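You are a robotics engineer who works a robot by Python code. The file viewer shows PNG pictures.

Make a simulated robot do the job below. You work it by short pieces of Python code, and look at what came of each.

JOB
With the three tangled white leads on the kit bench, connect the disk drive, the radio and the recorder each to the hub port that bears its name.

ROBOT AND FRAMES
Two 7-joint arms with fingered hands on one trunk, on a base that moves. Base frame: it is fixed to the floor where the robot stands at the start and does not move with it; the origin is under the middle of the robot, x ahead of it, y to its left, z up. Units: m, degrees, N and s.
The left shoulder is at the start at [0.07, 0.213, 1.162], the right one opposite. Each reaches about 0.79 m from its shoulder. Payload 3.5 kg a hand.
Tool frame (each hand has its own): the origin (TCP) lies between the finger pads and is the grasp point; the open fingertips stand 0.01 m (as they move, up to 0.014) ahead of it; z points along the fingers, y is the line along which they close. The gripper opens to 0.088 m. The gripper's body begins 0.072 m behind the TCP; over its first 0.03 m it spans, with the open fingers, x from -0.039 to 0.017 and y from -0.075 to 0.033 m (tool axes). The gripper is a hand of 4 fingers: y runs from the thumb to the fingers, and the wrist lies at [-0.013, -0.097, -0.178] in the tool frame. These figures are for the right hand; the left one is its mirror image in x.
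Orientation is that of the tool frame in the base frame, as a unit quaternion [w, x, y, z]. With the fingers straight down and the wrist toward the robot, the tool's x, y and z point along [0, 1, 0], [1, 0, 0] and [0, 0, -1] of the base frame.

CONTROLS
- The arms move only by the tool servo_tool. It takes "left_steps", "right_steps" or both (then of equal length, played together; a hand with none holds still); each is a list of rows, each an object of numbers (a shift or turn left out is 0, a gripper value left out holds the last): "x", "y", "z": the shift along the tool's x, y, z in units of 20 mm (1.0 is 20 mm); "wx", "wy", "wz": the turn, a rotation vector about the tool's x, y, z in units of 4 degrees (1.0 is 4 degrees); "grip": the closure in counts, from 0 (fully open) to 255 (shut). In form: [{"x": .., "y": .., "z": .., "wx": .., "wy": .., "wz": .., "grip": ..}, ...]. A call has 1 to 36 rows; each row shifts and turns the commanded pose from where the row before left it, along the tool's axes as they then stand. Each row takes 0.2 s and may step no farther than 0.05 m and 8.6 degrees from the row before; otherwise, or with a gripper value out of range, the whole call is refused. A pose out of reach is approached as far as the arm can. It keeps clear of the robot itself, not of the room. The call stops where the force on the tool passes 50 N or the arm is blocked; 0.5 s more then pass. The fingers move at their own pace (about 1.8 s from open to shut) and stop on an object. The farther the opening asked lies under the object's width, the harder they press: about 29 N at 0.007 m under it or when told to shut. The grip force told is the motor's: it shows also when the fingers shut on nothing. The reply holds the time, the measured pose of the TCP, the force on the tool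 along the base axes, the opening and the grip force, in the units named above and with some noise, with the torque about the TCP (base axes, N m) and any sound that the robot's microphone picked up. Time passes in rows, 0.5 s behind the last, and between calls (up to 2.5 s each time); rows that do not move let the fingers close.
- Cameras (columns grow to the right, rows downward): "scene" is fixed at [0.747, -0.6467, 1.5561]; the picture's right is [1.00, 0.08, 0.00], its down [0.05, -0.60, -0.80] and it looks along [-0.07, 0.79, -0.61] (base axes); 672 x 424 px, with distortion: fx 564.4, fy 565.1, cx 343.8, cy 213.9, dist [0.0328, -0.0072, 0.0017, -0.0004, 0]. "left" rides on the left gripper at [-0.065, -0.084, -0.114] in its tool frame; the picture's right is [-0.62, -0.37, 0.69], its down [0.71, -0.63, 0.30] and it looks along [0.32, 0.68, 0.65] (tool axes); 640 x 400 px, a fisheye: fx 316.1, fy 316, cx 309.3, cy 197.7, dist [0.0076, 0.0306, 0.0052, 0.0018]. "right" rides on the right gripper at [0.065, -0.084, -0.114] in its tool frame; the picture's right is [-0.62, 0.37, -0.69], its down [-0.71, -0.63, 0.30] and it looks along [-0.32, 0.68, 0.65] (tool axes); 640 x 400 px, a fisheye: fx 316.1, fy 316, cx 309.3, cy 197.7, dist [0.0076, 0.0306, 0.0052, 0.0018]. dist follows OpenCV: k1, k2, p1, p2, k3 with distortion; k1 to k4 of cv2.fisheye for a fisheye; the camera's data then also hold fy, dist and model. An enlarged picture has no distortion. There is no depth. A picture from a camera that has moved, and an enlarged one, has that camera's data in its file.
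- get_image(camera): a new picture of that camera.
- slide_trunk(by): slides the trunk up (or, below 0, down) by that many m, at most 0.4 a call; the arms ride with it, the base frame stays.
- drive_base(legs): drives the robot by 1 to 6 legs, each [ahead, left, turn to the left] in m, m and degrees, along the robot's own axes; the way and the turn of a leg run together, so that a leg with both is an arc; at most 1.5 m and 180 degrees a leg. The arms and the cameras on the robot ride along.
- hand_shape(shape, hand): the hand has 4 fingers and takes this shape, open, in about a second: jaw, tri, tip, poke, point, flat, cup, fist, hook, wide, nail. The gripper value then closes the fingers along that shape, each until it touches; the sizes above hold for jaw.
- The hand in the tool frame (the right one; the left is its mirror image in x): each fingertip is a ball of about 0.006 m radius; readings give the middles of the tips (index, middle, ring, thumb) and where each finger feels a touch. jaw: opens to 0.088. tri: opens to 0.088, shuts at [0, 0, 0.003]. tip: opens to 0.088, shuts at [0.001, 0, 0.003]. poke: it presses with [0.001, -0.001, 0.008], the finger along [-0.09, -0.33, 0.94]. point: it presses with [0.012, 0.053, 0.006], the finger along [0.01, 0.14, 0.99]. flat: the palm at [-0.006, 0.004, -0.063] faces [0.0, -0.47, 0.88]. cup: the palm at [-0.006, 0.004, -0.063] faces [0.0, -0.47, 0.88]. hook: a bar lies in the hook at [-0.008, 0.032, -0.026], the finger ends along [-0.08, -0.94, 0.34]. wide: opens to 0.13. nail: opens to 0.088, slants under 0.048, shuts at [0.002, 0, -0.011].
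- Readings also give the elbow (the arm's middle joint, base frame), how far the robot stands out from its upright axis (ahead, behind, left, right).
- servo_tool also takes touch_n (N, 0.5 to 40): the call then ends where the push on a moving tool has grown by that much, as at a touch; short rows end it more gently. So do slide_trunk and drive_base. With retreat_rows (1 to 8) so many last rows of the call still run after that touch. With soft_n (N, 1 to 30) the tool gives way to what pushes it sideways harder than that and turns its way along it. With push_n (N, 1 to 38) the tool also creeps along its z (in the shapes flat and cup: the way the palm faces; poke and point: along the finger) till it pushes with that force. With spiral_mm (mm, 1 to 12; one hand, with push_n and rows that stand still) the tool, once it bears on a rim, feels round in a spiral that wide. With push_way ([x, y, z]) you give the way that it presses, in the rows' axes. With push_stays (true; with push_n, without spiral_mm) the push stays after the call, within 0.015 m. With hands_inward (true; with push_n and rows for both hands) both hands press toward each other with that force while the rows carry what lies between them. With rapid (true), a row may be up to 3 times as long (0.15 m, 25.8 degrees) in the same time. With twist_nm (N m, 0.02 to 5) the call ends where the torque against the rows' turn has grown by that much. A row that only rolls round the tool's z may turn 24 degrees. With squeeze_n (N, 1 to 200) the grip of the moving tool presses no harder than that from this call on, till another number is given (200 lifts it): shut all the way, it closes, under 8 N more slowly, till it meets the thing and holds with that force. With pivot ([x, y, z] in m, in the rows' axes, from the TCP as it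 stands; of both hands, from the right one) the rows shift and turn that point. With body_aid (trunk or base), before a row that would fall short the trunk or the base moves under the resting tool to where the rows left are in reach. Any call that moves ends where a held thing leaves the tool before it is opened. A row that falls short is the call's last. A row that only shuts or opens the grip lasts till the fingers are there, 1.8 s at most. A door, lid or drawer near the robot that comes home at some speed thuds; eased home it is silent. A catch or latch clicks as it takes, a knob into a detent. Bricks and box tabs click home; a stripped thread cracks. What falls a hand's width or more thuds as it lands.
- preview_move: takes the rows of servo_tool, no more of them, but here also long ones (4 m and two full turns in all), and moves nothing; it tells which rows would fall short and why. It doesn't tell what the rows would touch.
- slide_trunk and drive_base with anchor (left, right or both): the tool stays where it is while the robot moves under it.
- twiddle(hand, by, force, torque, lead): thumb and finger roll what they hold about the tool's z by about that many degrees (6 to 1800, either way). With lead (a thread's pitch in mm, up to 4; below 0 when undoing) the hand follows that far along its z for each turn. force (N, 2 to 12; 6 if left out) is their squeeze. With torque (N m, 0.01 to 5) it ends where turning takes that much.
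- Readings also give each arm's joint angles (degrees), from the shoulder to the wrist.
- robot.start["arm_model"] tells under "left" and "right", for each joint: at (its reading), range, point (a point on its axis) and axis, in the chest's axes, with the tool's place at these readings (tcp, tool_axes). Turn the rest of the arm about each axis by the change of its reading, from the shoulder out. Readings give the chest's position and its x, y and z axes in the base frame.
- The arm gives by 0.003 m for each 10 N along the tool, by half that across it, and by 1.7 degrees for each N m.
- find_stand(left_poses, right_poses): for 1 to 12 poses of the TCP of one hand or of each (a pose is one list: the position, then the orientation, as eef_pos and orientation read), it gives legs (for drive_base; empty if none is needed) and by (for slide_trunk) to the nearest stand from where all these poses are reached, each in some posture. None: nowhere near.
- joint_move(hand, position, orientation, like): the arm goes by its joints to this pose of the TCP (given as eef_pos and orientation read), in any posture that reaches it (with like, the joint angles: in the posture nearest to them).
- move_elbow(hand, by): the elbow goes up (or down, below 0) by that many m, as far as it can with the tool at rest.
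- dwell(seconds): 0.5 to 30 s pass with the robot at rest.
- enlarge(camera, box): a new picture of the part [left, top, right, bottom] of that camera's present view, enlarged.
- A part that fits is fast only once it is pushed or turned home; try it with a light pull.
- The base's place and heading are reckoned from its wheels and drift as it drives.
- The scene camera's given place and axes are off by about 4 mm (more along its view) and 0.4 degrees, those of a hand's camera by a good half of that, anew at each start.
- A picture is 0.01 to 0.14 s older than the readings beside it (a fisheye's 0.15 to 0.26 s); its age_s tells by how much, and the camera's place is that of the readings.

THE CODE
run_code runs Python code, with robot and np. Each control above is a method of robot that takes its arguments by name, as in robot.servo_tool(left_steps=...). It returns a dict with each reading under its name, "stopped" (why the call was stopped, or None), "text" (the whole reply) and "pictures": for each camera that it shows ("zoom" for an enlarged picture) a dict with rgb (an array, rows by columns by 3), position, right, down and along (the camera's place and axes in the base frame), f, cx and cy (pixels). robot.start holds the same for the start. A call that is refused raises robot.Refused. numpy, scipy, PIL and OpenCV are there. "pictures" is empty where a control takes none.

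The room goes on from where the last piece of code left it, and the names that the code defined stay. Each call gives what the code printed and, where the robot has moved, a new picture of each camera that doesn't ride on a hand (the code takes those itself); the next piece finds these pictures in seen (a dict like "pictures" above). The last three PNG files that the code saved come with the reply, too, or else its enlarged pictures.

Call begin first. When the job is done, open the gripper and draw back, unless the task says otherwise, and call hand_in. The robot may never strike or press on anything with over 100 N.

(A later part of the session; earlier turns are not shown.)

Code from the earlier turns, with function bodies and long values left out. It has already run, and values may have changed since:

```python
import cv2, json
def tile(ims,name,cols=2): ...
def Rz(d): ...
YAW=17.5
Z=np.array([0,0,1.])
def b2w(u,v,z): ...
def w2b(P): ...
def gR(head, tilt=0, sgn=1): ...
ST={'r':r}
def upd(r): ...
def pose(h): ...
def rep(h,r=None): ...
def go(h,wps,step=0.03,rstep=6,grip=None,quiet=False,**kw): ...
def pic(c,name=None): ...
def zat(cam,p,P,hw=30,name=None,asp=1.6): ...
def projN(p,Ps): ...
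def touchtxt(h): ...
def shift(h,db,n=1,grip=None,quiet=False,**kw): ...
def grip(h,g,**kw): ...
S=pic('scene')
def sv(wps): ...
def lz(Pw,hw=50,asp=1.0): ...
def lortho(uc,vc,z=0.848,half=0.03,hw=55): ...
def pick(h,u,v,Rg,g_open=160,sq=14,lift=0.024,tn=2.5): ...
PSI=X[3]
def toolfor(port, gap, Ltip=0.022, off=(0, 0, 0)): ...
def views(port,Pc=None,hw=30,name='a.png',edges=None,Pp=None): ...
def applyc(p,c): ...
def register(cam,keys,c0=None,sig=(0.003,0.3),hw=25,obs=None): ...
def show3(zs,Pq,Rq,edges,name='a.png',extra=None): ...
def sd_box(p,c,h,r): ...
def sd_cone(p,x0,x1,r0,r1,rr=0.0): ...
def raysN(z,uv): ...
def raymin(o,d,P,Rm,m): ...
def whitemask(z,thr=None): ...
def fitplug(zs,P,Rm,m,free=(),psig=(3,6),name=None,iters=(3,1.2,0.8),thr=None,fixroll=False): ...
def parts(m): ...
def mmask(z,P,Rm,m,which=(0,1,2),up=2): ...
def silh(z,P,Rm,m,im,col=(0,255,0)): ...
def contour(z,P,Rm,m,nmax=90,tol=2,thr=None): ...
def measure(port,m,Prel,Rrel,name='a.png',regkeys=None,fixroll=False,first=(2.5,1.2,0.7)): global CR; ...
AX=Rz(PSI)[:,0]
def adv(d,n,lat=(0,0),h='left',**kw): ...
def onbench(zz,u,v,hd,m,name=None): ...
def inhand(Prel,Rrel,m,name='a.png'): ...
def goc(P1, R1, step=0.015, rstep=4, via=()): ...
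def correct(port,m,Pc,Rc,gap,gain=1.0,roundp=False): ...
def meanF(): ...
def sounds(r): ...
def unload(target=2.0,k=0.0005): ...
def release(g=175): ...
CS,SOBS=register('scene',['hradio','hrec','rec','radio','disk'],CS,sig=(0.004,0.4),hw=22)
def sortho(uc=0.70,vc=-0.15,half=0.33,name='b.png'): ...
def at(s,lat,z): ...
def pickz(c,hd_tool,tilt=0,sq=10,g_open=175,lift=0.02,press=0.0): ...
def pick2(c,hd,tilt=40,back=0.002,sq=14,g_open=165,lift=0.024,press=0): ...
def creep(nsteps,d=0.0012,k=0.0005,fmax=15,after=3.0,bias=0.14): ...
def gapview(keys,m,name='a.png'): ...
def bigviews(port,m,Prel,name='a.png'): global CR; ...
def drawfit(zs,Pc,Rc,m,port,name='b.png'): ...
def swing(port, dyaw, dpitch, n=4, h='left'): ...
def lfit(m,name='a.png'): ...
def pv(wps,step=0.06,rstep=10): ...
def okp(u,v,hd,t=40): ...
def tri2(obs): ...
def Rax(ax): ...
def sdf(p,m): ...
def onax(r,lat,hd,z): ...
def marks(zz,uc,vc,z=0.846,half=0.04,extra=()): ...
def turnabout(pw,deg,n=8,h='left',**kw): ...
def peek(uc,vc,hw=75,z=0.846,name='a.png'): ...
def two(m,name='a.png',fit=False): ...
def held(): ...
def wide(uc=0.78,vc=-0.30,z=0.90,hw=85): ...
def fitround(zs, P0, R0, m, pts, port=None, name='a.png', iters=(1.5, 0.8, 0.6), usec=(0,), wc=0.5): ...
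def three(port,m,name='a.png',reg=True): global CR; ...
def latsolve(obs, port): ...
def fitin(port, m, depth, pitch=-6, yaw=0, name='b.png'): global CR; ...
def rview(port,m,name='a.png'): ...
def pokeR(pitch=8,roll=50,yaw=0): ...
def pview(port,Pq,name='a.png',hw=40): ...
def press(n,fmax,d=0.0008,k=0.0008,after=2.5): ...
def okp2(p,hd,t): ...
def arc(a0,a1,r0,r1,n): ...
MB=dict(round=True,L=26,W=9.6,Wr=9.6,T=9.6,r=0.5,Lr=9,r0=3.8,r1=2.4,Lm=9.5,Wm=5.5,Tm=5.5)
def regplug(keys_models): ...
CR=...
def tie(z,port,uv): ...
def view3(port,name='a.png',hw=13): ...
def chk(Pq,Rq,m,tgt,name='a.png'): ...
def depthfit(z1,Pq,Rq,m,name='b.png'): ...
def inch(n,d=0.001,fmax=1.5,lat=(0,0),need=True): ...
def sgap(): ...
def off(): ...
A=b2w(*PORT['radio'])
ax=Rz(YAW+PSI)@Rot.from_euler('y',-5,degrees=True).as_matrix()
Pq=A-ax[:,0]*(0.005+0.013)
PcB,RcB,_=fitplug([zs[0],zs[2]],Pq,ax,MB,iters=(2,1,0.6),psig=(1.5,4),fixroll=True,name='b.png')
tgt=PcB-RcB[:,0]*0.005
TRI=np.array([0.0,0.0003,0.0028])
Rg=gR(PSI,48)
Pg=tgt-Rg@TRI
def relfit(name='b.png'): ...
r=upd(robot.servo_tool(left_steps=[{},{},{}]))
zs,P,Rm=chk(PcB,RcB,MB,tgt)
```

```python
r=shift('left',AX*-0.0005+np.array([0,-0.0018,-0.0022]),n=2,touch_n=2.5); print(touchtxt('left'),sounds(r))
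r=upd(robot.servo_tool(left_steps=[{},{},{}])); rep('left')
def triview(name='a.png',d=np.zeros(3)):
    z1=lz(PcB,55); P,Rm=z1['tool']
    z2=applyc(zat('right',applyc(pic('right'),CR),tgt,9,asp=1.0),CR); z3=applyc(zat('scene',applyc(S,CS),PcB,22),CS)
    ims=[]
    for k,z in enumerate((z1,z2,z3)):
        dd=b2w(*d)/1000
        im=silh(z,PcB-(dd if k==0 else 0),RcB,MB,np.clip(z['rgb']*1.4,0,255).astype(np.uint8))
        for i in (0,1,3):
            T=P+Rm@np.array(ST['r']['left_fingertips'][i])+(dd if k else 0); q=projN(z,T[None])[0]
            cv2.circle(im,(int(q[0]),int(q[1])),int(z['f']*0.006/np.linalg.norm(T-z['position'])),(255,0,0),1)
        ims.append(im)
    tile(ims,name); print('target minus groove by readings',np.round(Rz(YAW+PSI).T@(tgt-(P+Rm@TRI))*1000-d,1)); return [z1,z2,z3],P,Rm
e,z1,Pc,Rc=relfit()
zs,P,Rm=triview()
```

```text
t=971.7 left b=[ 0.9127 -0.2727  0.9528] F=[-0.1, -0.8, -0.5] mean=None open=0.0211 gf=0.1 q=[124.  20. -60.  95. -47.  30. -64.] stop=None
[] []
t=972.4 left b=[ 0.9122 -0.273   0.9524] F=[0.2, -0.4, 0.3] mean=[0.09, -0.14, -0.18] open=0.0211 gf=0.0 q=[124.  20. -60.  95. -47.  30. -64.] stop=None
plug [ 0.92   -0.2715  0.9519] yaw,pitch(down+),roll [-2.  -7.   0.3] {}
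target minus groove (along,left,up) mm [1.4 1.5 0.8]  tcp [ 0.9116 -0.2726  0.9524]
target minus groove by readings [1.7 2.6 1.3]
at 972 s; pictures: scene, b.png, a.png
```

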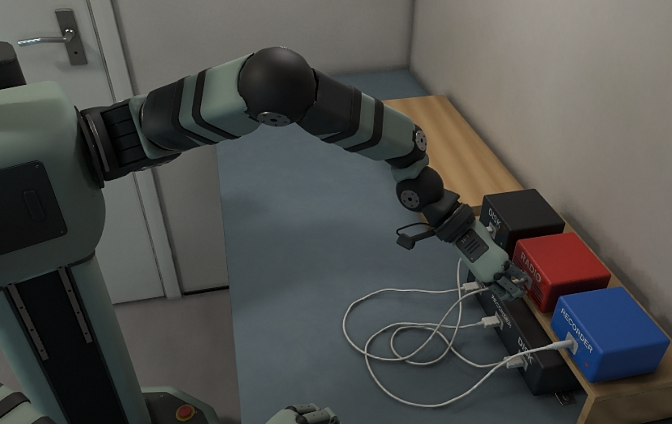

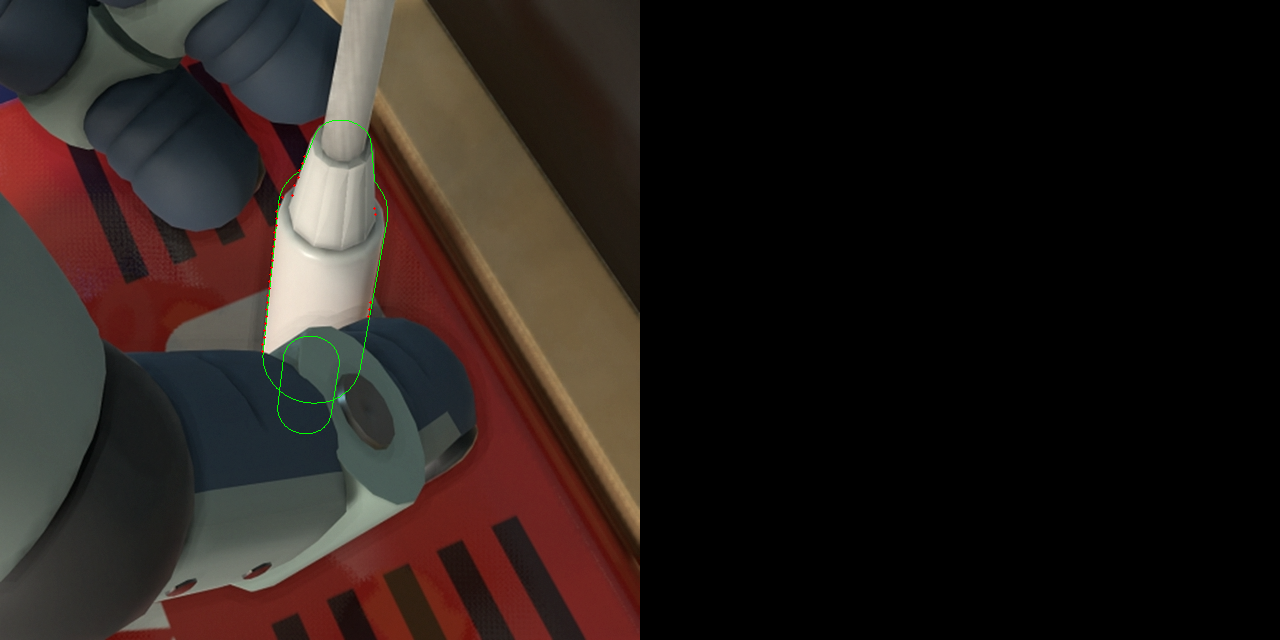

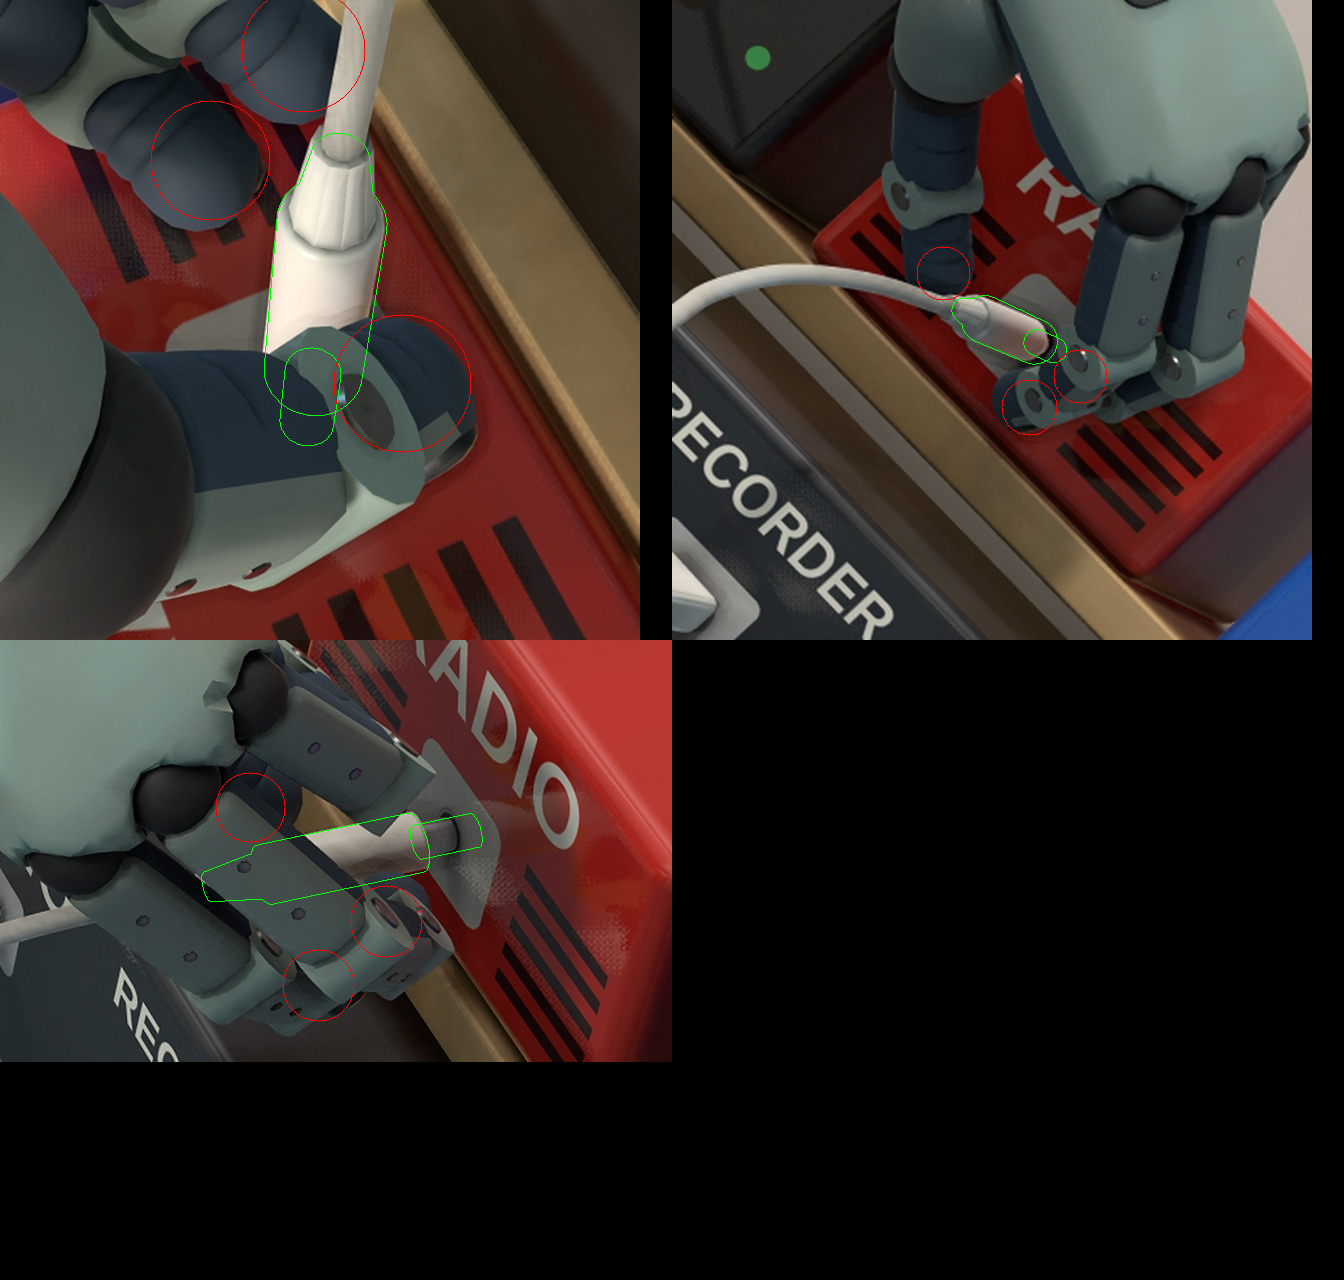

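```python
r=shift('left',AX*0.0022+np.array([0,0.0005,0.0]),n=2,touch_n=2.5); print(touchtxt('left'),sounds(r))
r=upd(robot.servo_tool(left_steps=[{},{},{}])); rep('left')
e,z1,Pc,Rc=relfit()
r=grip('left',255,squeeze_n=4); print(meanF())
zs,P,Rm=triview()
```

```text
t=973.1 left b=[ 0.9152 -0.2713  0.9519] F=[-0.2, -0.8, -0.6] mean=None open=0.0211 gf=0.1 q=[124.  20. -60.  95. -47.  30. -64.] stop=None
[] []
t=973.8 left b=[ 0.915  -0.2712  0.9518] F=[-0.9, -0.7, -0.2] mean=[-0.05, -0.04, -0.18] open=0.0211 gf=0.1 q=[124.  20. -60.  95. -47.  30. -64.] stop=None
plug [ 0.9204 -0.2709  0.9507] yaw,pitch(down+),roll [-1.9 -7.1  0.3] {}
target minus groove (along,left,up) mm [-1.2  1.1  0.6]  tcp [ 0.9146 -0.2716  0.9513]
t=975.5 left b=[ 0.9151 -0.2713  0.9521] F=[0.8, 0.1, 0.8] mean=[-0.15, 0.11, 0.1] open=0.0056 gf=2.6 q=[124.  20. -60.  95. -47.  30. -64.] stop=None
[[-0.0065, 0.0072, 0.0028], [0.0067, 0.007, 0.0029], [0.0206, -0.0055, -0.0502], [0.0005, -0.01, 0.002]] ['left_touch: [[-0.005, 0.0031, 0.0022], [0.0068, 0.0035, 0.0048], -, [-0.0004, -0.0046, 0.0016]]']
[-0.1073  0.152   0.1   ]
target minus groove by readings [-1.3  1.8  2. ]
at 976 s; pictures: scene, b.png, a.png
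```

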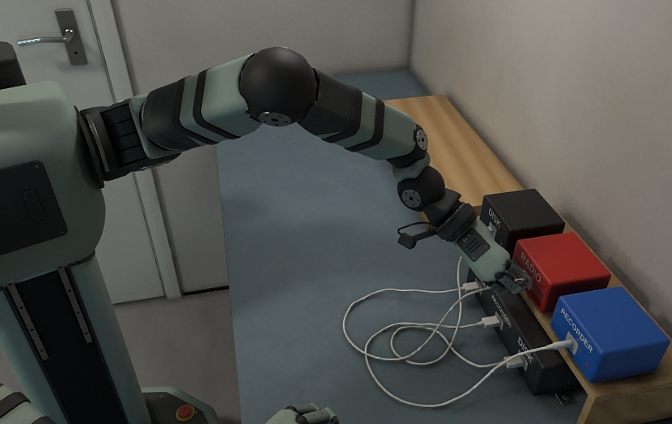

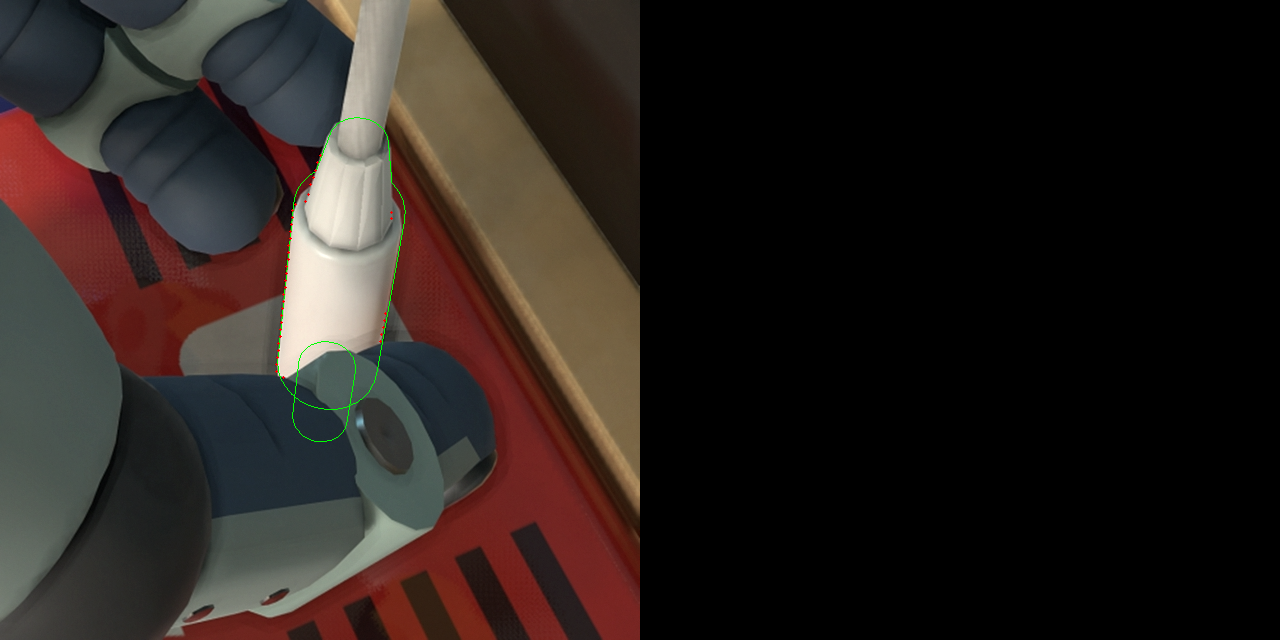

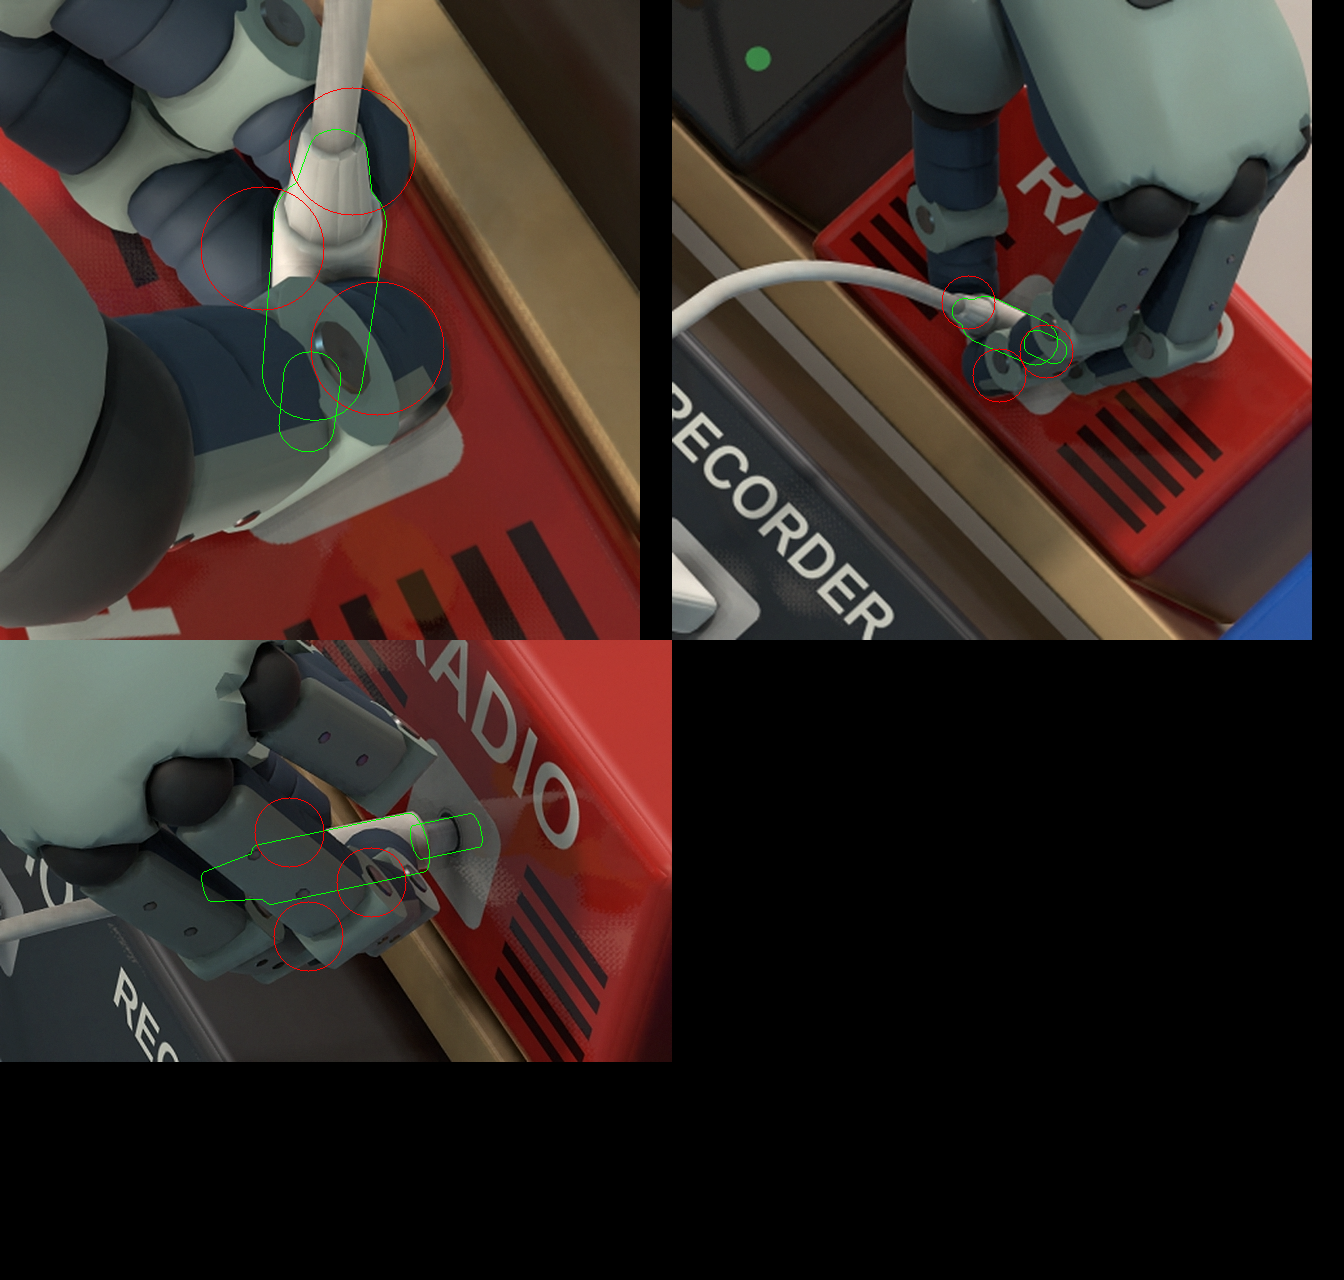

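```python
ustart=w2b(pose('left')[0])
def st3():
    r=ST['r']; ft=r['left_fingertips']; print('     gf',r['left_grasp_force'],ft[0],ft[1],ft[3])
inch(1,d=0.0008,fmax=99,lat=(-0.0003,0.002)); st3()
r=grip('left',255,squeeze_n=10); st3(); print(meanF())
inch(1,d=0.001,fmax=99); st3()
zs=view3('radio',hw=15)
```

```text
0 [ 0.3 -0.4  2.6] F [-1.2 -0.5 -0.3] [-0.0065, 0.0072, 0.0028] ['left_touch: [[-0.005, 0.003, 0.0006], [0.005, 0.0032, 0.0051], -, [-0.0013, -0.0047, 0.0019]]'] None []
     gf 3.1 [-0.0065, 0.0072, 0.0028] [0.0067, 0.007, 0.0029] [0.0005, -0.01, 0.002]
t=977.5 left b=[ 0.9156 -0.2717  0.9546] F=[-1.2, -1.1, -0.8] mean=[-1.55, -1.18, -0.2] open=0.0047 gf=6.4 q=[124.  20. -60.  94. -47.  29. -64.] stop=None
[[-0.0075, 0.0062, 0.0028], [0.0067, 0.007, 0.0029], [0.0206, -0.0035, -0.0554], [0.0003, -0.0092, 0.0028]] ['left_touch: [[-0.0059, 0.0033, 0.0019], [0.0059, 0.0041, 0.0054], -, [0.0002, -0.0043, 0.0026]]']
     gf 6.4 [-0.0075, 0.0062, 0.0028] [0.0067, 0.007, 0.0029] [0.0003, -0.0092, 0.0028]
[-1.8446 -0.6264 -0.2   ]
0 [ 0.8 -0.6  2.6] F [-3.3 -0.7  0.2] [-0.0075, 0.0062, 0.0028] ['left_touch: [[-0.006, 0.0029, 0.0005], [0.005, 0.0041, 0.0059], -, [0.0008, -0.0049, 0.0018]]'] None []
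     gf 10.6 [-0.0075, 0.0062, 0.0028] [0.0067, 0.007, 0.0029] [0.0003, -0.0092, 0.0028]
at 978 s; pictures: scene, a.png
```

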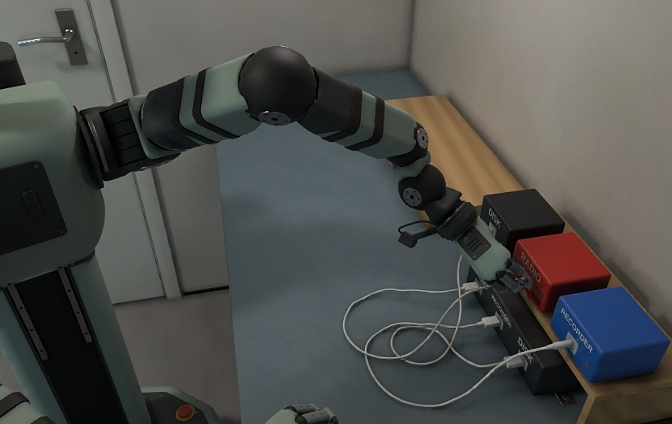

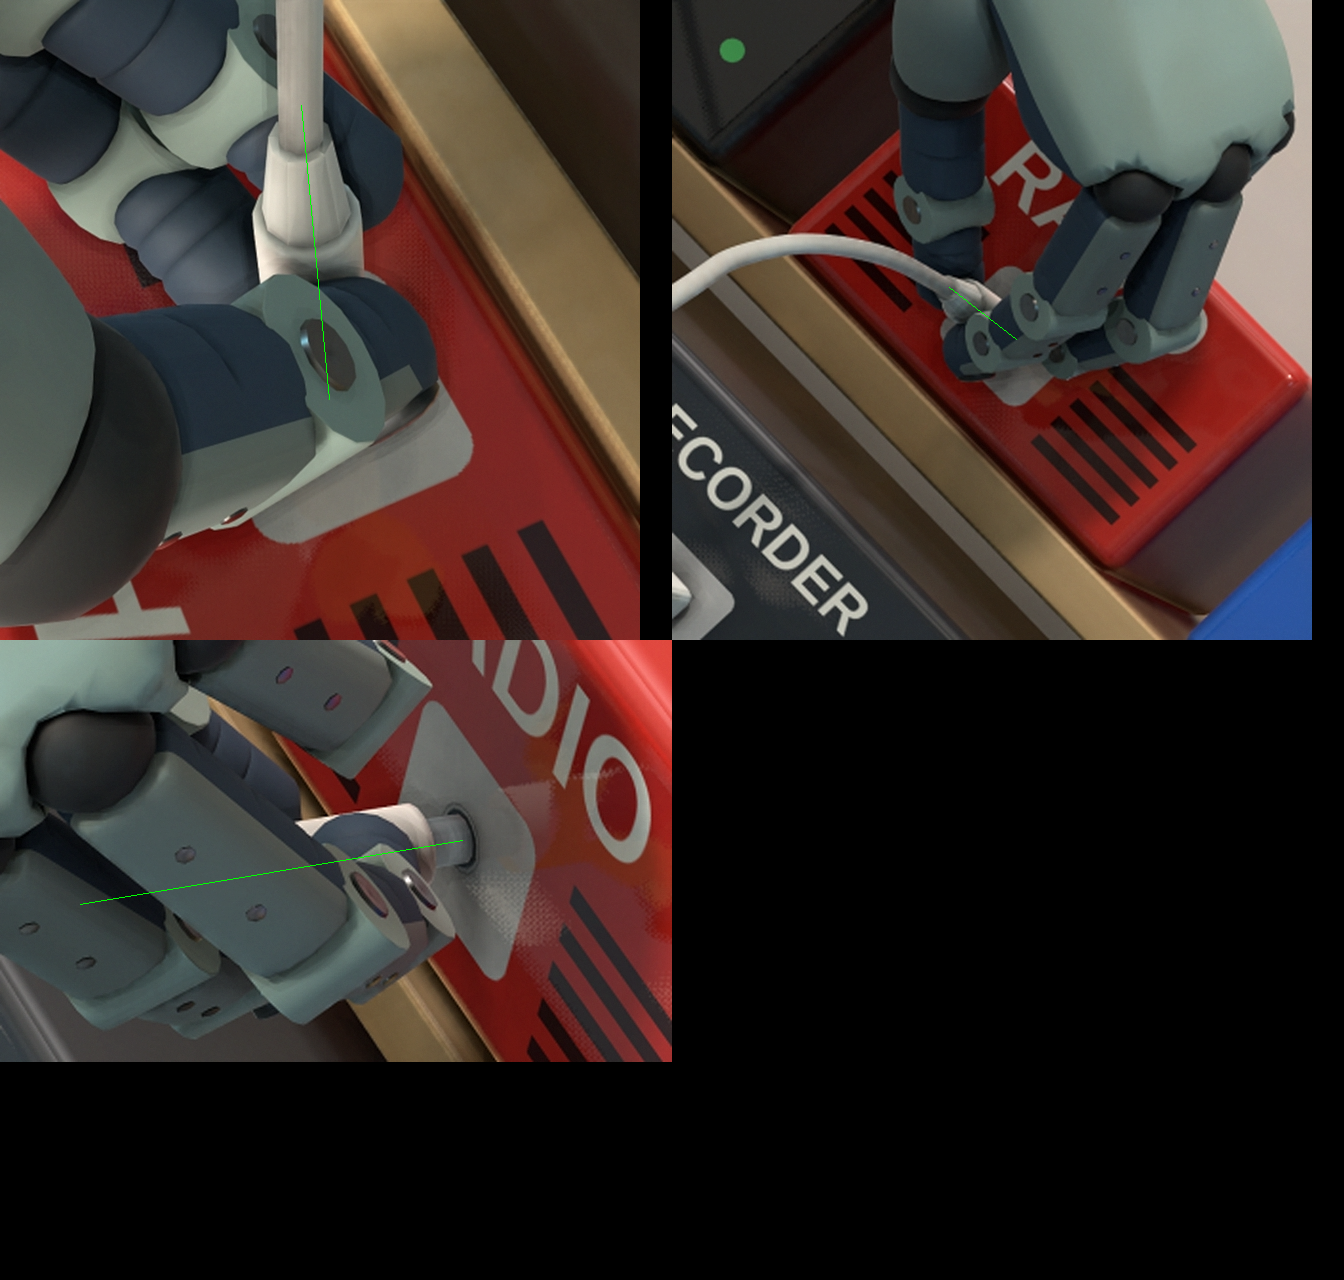

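```python
for i in range(9):
    F=meanF(); lat=np.clip(F[1:]*0.0003*(np.abs(F[1:])>1.0),-0.0005,0.0005)
    ok=inch(1,d=0.0011,fmax=99,lat=lat); st3()
    if not ok or -meanF()[0]>13: break
zs=view3('radio',hw=15)
```

```text
0 [ 1.8 -1.4  0.9] F [-5.6 -0.7 -0.3] [-0.0075, 0.0062, 0.0028] ['left_touch: [[-0.0058, 0.0025, 0.0005], [0.005, 0.0036, 0.0075], -, [-0.0008, -0.0045, 0.0018]]'] None []
     gf 9.8 [-0.0075, 0.0062, 0.0028] [0.0067, 0.007, 0.0029] [0.0003, -0.0092, 0.0028]
0 [ 0.7 -1.7  2.4] F [-7.1 -0.9  0.1] [-0.0075, 0.0062, 0.0028] ['left_touch: [[-0.0062, 0.0024, 0.0014], [0.0056, 0.0037, 0.0065], -, [-0.0005, -0.0041, 0.0027]]'] None []
     gf 10.0 [-0.0075, 0.0062, 0.0028] [0.0067, 0.007, 0.0029] [-0.0003, -0.0094, 0.0026]
0 [ 0.9 -2.1  2.4] F [-7.4 -1.4  0. ] [-0.0075, 0.0062, 0.0028] ['left_touch: [[-0.0061, 0.0034, 0.0013], [0.0058, 0.0036, 0.0066], -, [-0.0016, -0.0033, 0.0022]]'] None []
     gf 9.9 [-0.0075, 0.0062, 0.0028] [0.008, 0.0071, 0.0028] [-0.0003, -0.0094, 0.0026]
0 [ 1.  -1.9  2.6] F [-7.9 -1.5  0.5] [-0.0075, 0.0062, 0.0028] ['left_touch: [[-0.0064, 0.004, 0.0012], [0.0053, 0.0037, 0.0072], -, [-0.0005, -0.0047, 0.002]]'] None []
     gf 10.1 [-0.0075, 0.0062, 0.0028] [0.008, 0.0071, 0.0028] [-0.0012, -0.0081, 0.0016]
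0 [ 2.4 -0.8  3.1] F [-8.9 -1.1  0. ] [-0.0075, 0.0062, 0.0028] ['left_touch: [[-0.0056, 0.0037, 0.0012], [0.0058, 0.0038, 0.0063], -, [-0.0011, -0.0043, 0.0022]]'] None []
     gf 9.3 [-0.0075, 0.0062, 0.0028] [0.008, 0.0071, 0.0028] [-0.0012, -0.0081, 0.0016]
0 [ 4.7 -1.5  2.7] F [-9.8 -0.9  0.2] [-0.0075, 0.0062, 0.0028] ['left_touch: [[-0.0059, 0.0043, 0.0018], [0.0046, 0.0047, 0.0073], -, [0.0, -0.0046, 0.0017]]'] None []
     gf 10.3 [-0.0075, 0.0062, 0.0028] [0.008, 0.0071, 0.0028] [-0.0012, -0.0081, 0.0016]
0 [ 5.1 -2.5  1.2] F [-10.9  -0.4   1. ] [-0.0073, 0.0057, 0.0036] ['left_touch: [[-0.0065, 0.0041, 0.0008], [0.0048, 0.0042, 0.0057], -, [0.0006, -0.004, 0.0012]]'] None []
     gf 9.8 [-0.0073, 0.0057, 0.0036] [0.0071, 0.0071, 0.0034] [-0.0012, -0.0081, 0.0016]
0 [ 5.3 -2.7  1.4] F [-11.7  -0.2  -0.6] [-0.0073, 0.0057, 0.0036] ['left_touch: [[-0.0059, 0.0042, 0.0008], [0.0056, 0.0041, 0.0061], -, [0.0, -0.0058, 0.0011]]'] None []
     gf 10.2 [-0.0073, 0.0057, 0.0036] [0.0066, 0.007, 0.0024] [-0.0012, -0.0081, 0.0016]
0 [ 5.7 -2.3  2.6] F [-13.5   0.3   0.4] [-0.0073, 0.0057, 0.0036] ['left_touch: [[-0.0055, 0.0034, 0.0008], [0.0051, 0.0036, 0.0065], -, [-0.0004, -0.0047, 0.0012]]'] None []
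     gf 9.8 [-0.0073, 0.0057, 0.0036] [0.0072, 0.0059, 0.0017] [-0.0002, -0.0087, 0.0016]
at 987 s; pictures: scene, a.png
```

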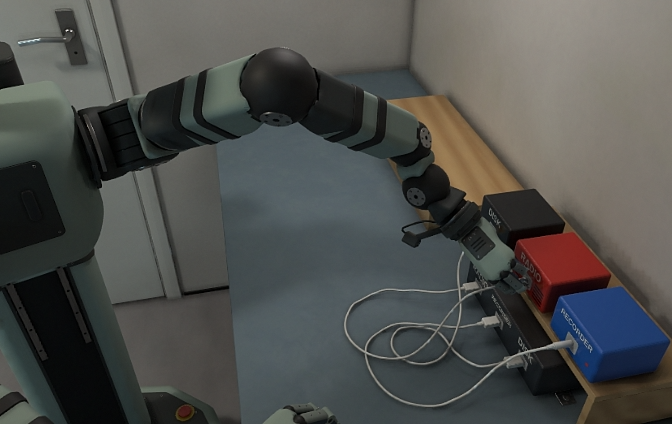

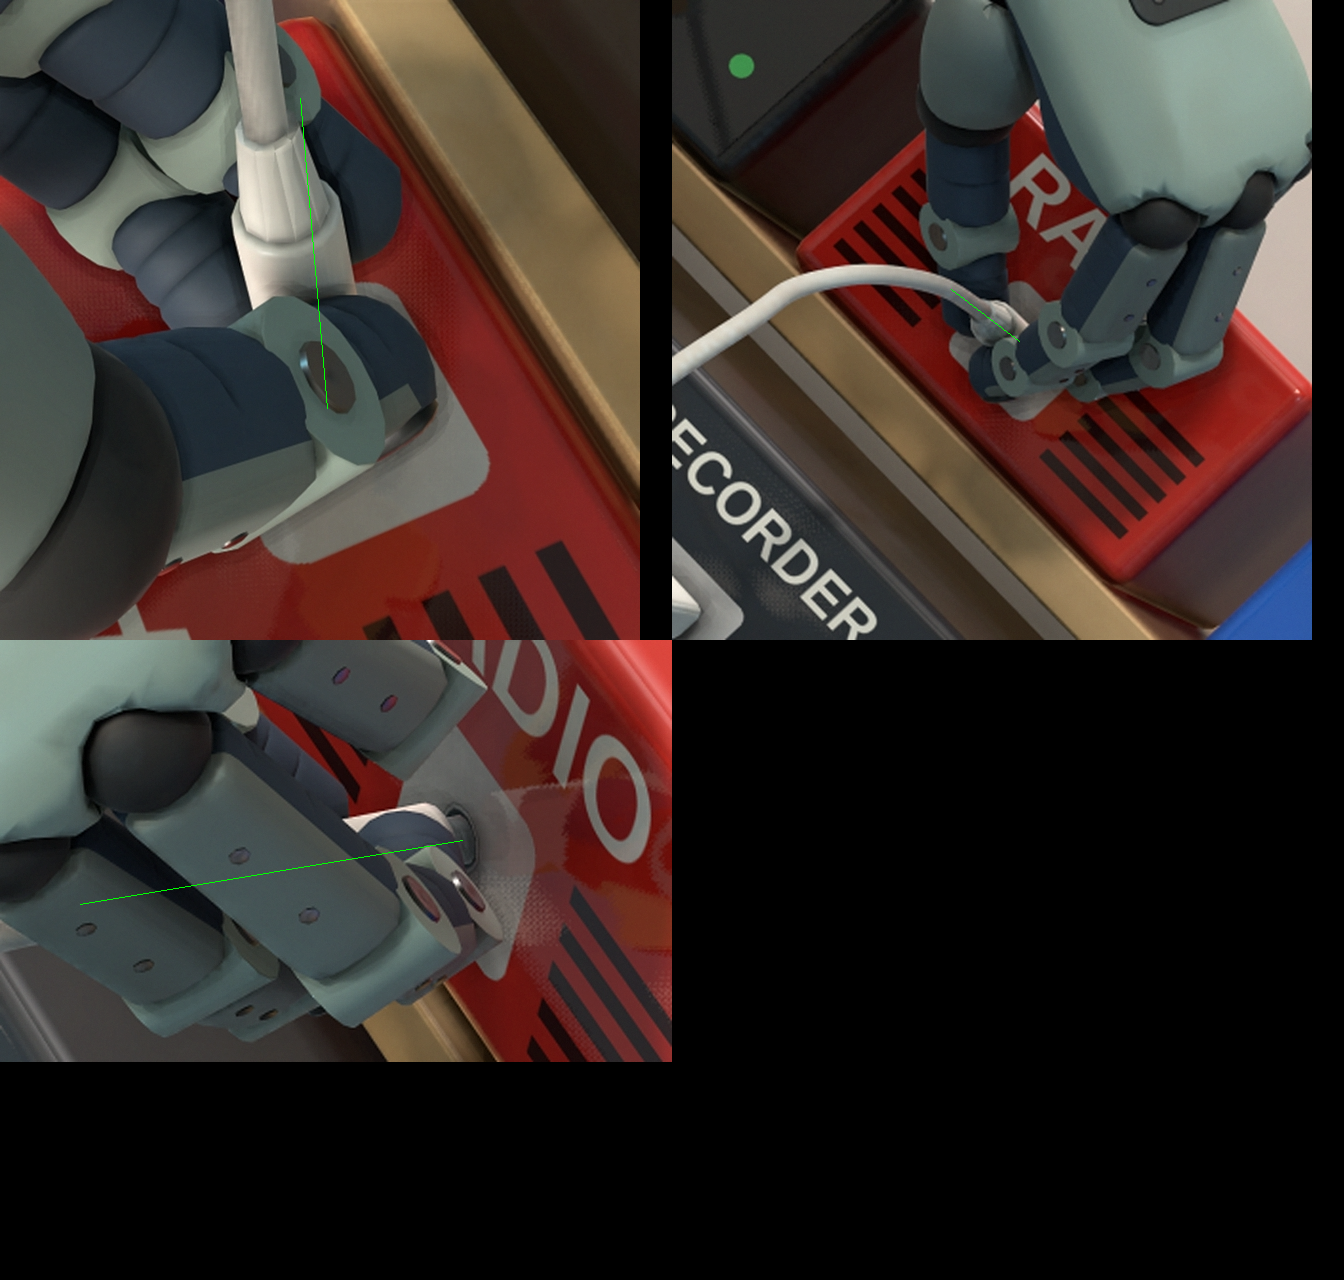

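```python
r=grip('left',255,squeeze_n=17); st3(); print(meanF(),sounds(r))
ims=[sgap()]
for i in range(4):
    F=meanF(); lat=np.clip(F[1:]*0.0003*(np.abs(F[1:])>1.0),-0.0005,0.0005)
    ok=inch(1,d=0.0011,fmax=99,lat=lat); st3(); ims.append(sgap())
    if not ok or -meanF()[0]>19: break
tile(ims[-4:],'b.png')
zs=view3('radio',hw=15)
```

```text
t=987.9 left b=[ 0.9241 -0.2726  0.9542] F=[-10.7, -3.1, -0.4] mean=[-10.98, -3.12, 0.2] open=0.0045 gf=16.9 q=[124.  21. -60.  92. -46.  28. -62.] stop=None
[[-0.0081, 0.0046, 0.003], [0.0063, 0.007, 0.0028], [0.0206, -0.0035, -0.0554], [0.0007, -0.0076, 0.0021]] ['left_touch: [[-0.0055, 0.0022, 0.0001], [0.0036, 0.0047, 0.0054], -, [-0.0004, -0.0041, 0.0024]]']
     gf 16.9 [-0.0081, 0.0046, 0.003] [0.0063, 0.007, 0.0028] [0.0007, -0.0076, 0.0021]
[-11.4023   0.5304   0.2   ] []
0 [ 9.1 -1.3  1.7] F [-11.6   0.    0.9] [-0.0069, 0.005, 0.0036] ['left_touch: [[-0.0062, 0.0036, -0.0004], [0.0058, 0.0039, 0.006], -, [0.0014, -0.0044, 0.0024]]'] None []
     gf 16.6 [-0.0069, 0.005, 0.0036] [0.008, 0.0065, 0.003] [0.0006, -0.008, 0.0027]
0 [ 9.3 -1.4  1.8] F [-12.    0.9   0.1] [-0.0069, 0.005, 0.0036] ['left_touch: [[-0.0063, 0.004, 0.0001], [0.0044, 0.0041, 0.0065], -, [0.0016, -0.004, 0.0016]]'] None []
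     gf 16.4 [-0.0069, 0.005, 0.0036] [0.008, 0.0065, 0.003] [0.0006, -0.008, 0.0027]
0 [ 8.4 -1.6  2.6] F [-13.2   0.9   0. ] [-0.0083, 0.0041, 0.0037] ['left_touch: [[-0.0062, 0.0033, -0.0011], [0.0055, 0.0034, 0.0064], -, [0.0006, -0.0039, 0.0018]]'] None []
     gf 17.2 [-0.0083, 0.0041, 0.0037] [0.0082, 0.0069, 0.003] [-0.0001, -0.0078, 0.002]
0 [ 8.7 -1.6  2.8] F [-14.6   0.6  -0.4] [-0.0083, 0.0041, 0.0037] ['left_touch: [[-0.0061, 0.003, -0.0015], [0.0049, 0.0041, 0.0061], -, [0.0004, -0.0043, 0.0022]]'] None []
     gf 17.4 [-0.0083, 0.0041, 0.0037] [0.0082, 0.0069, 0.003] [-0.0001, -0.0078, 0.002]
at 992 s; pictures: scene, b.png, a.png
```

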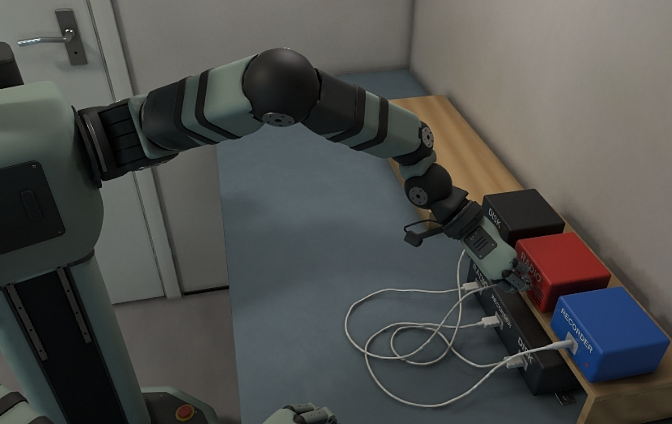

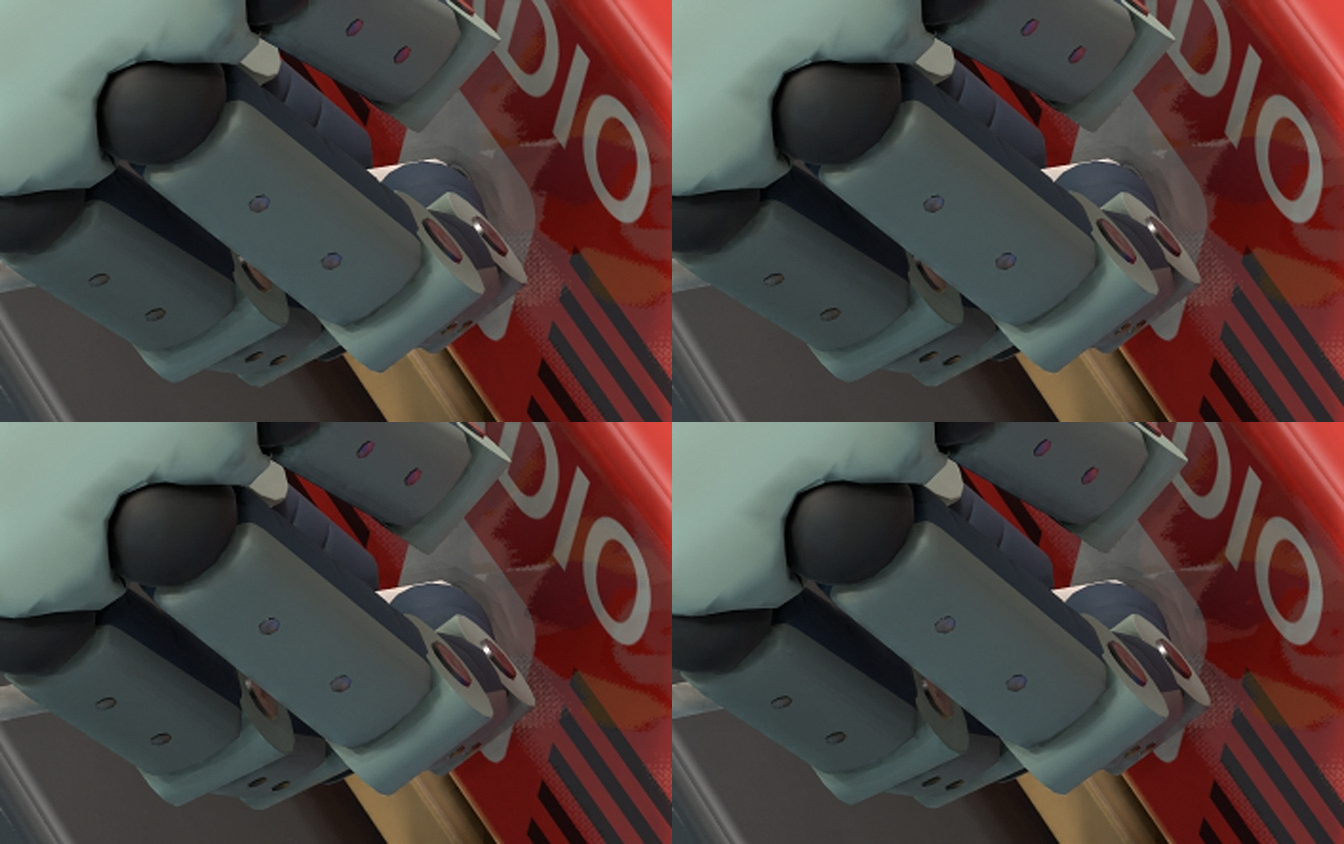

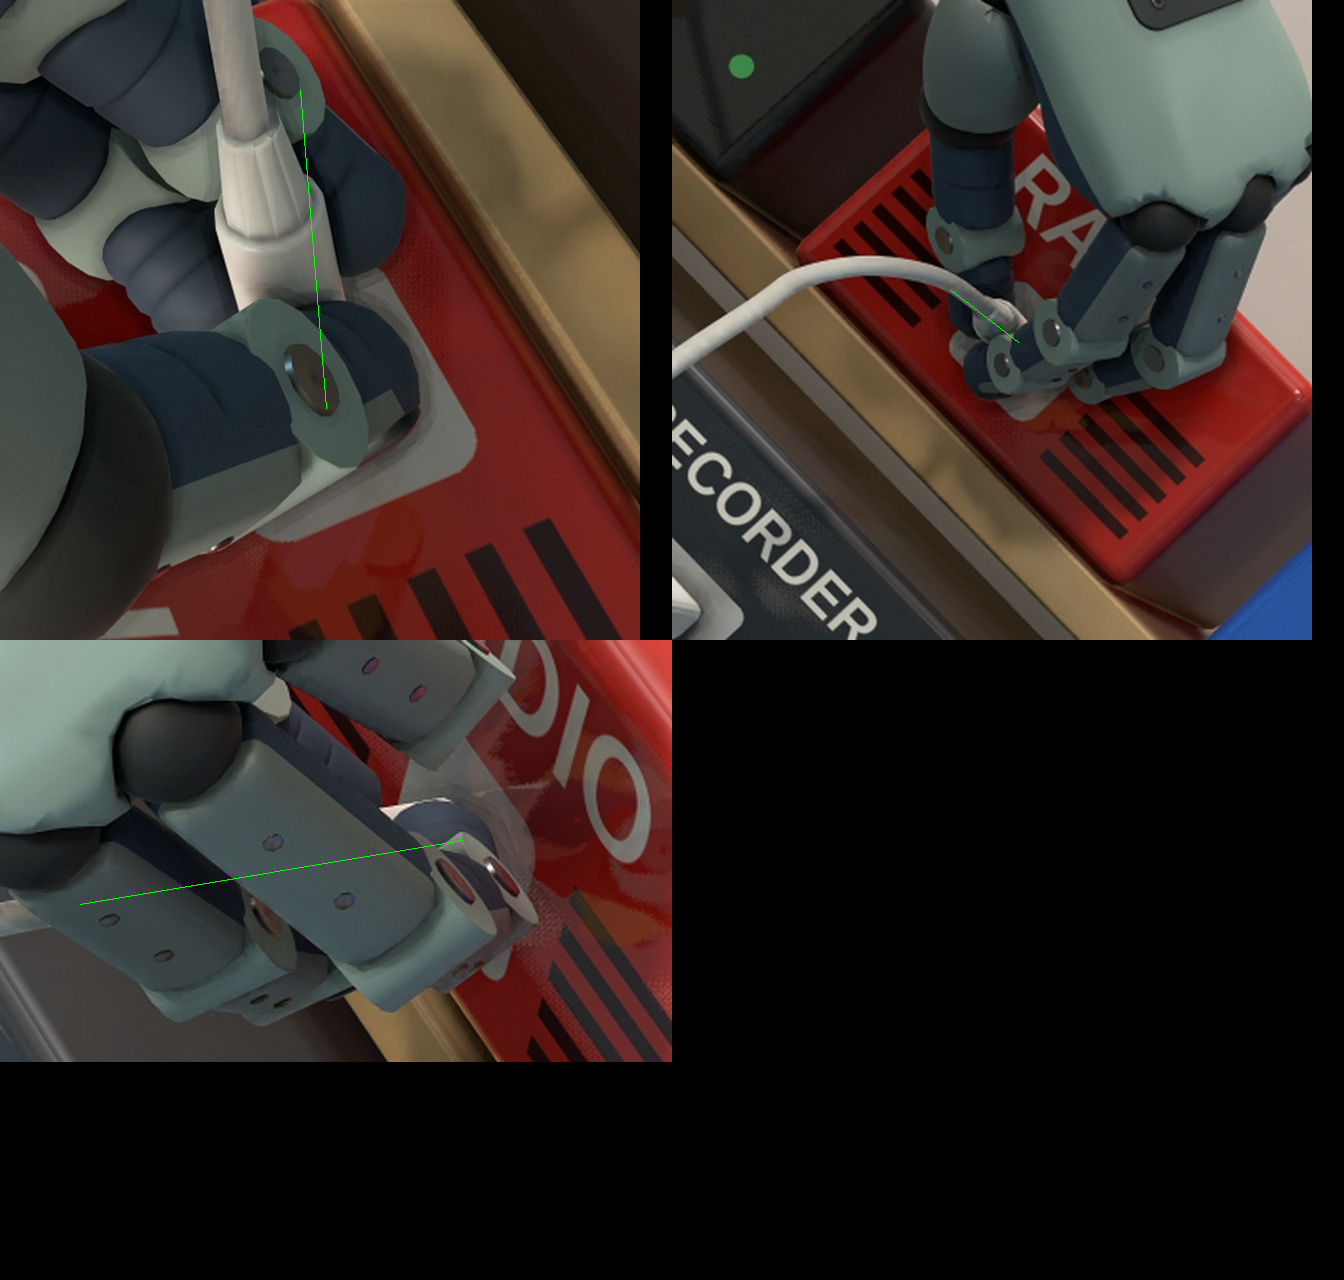

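```python
ims=[]
for i in range(4):
    ok=inch(1,d=0.0012,fmax=99,lat=(0.0003,-0.0006) if i<2 else (0,0)); st3(); ims.append(sgap())
    if not ok or -meanF()[0]>20: break
tile(ims[-4:],'b.png')
zs=view3('radio',hw=15)
```

```text
0 [ 8.7 -2.7  2.4] F [-14.2   0.8   0.4] [-0.0083, 0.0041, 0.0037] ['left_touch: [[-0.0052, 0.003, -0.0008], [0.0055, 0.0037, 0.0067], -, [0.0, -0.0049, 0.0023]]', 'heard: snap'] None ['heard: snap']
     gf 17.6 [-0.0083, 0.0041, 0.0037] [0.0081, 0.0057, 0.0028] [-0.0001, -0.0078, 0.002]
at 993 s; pictures: scene, b.png, a.png
```

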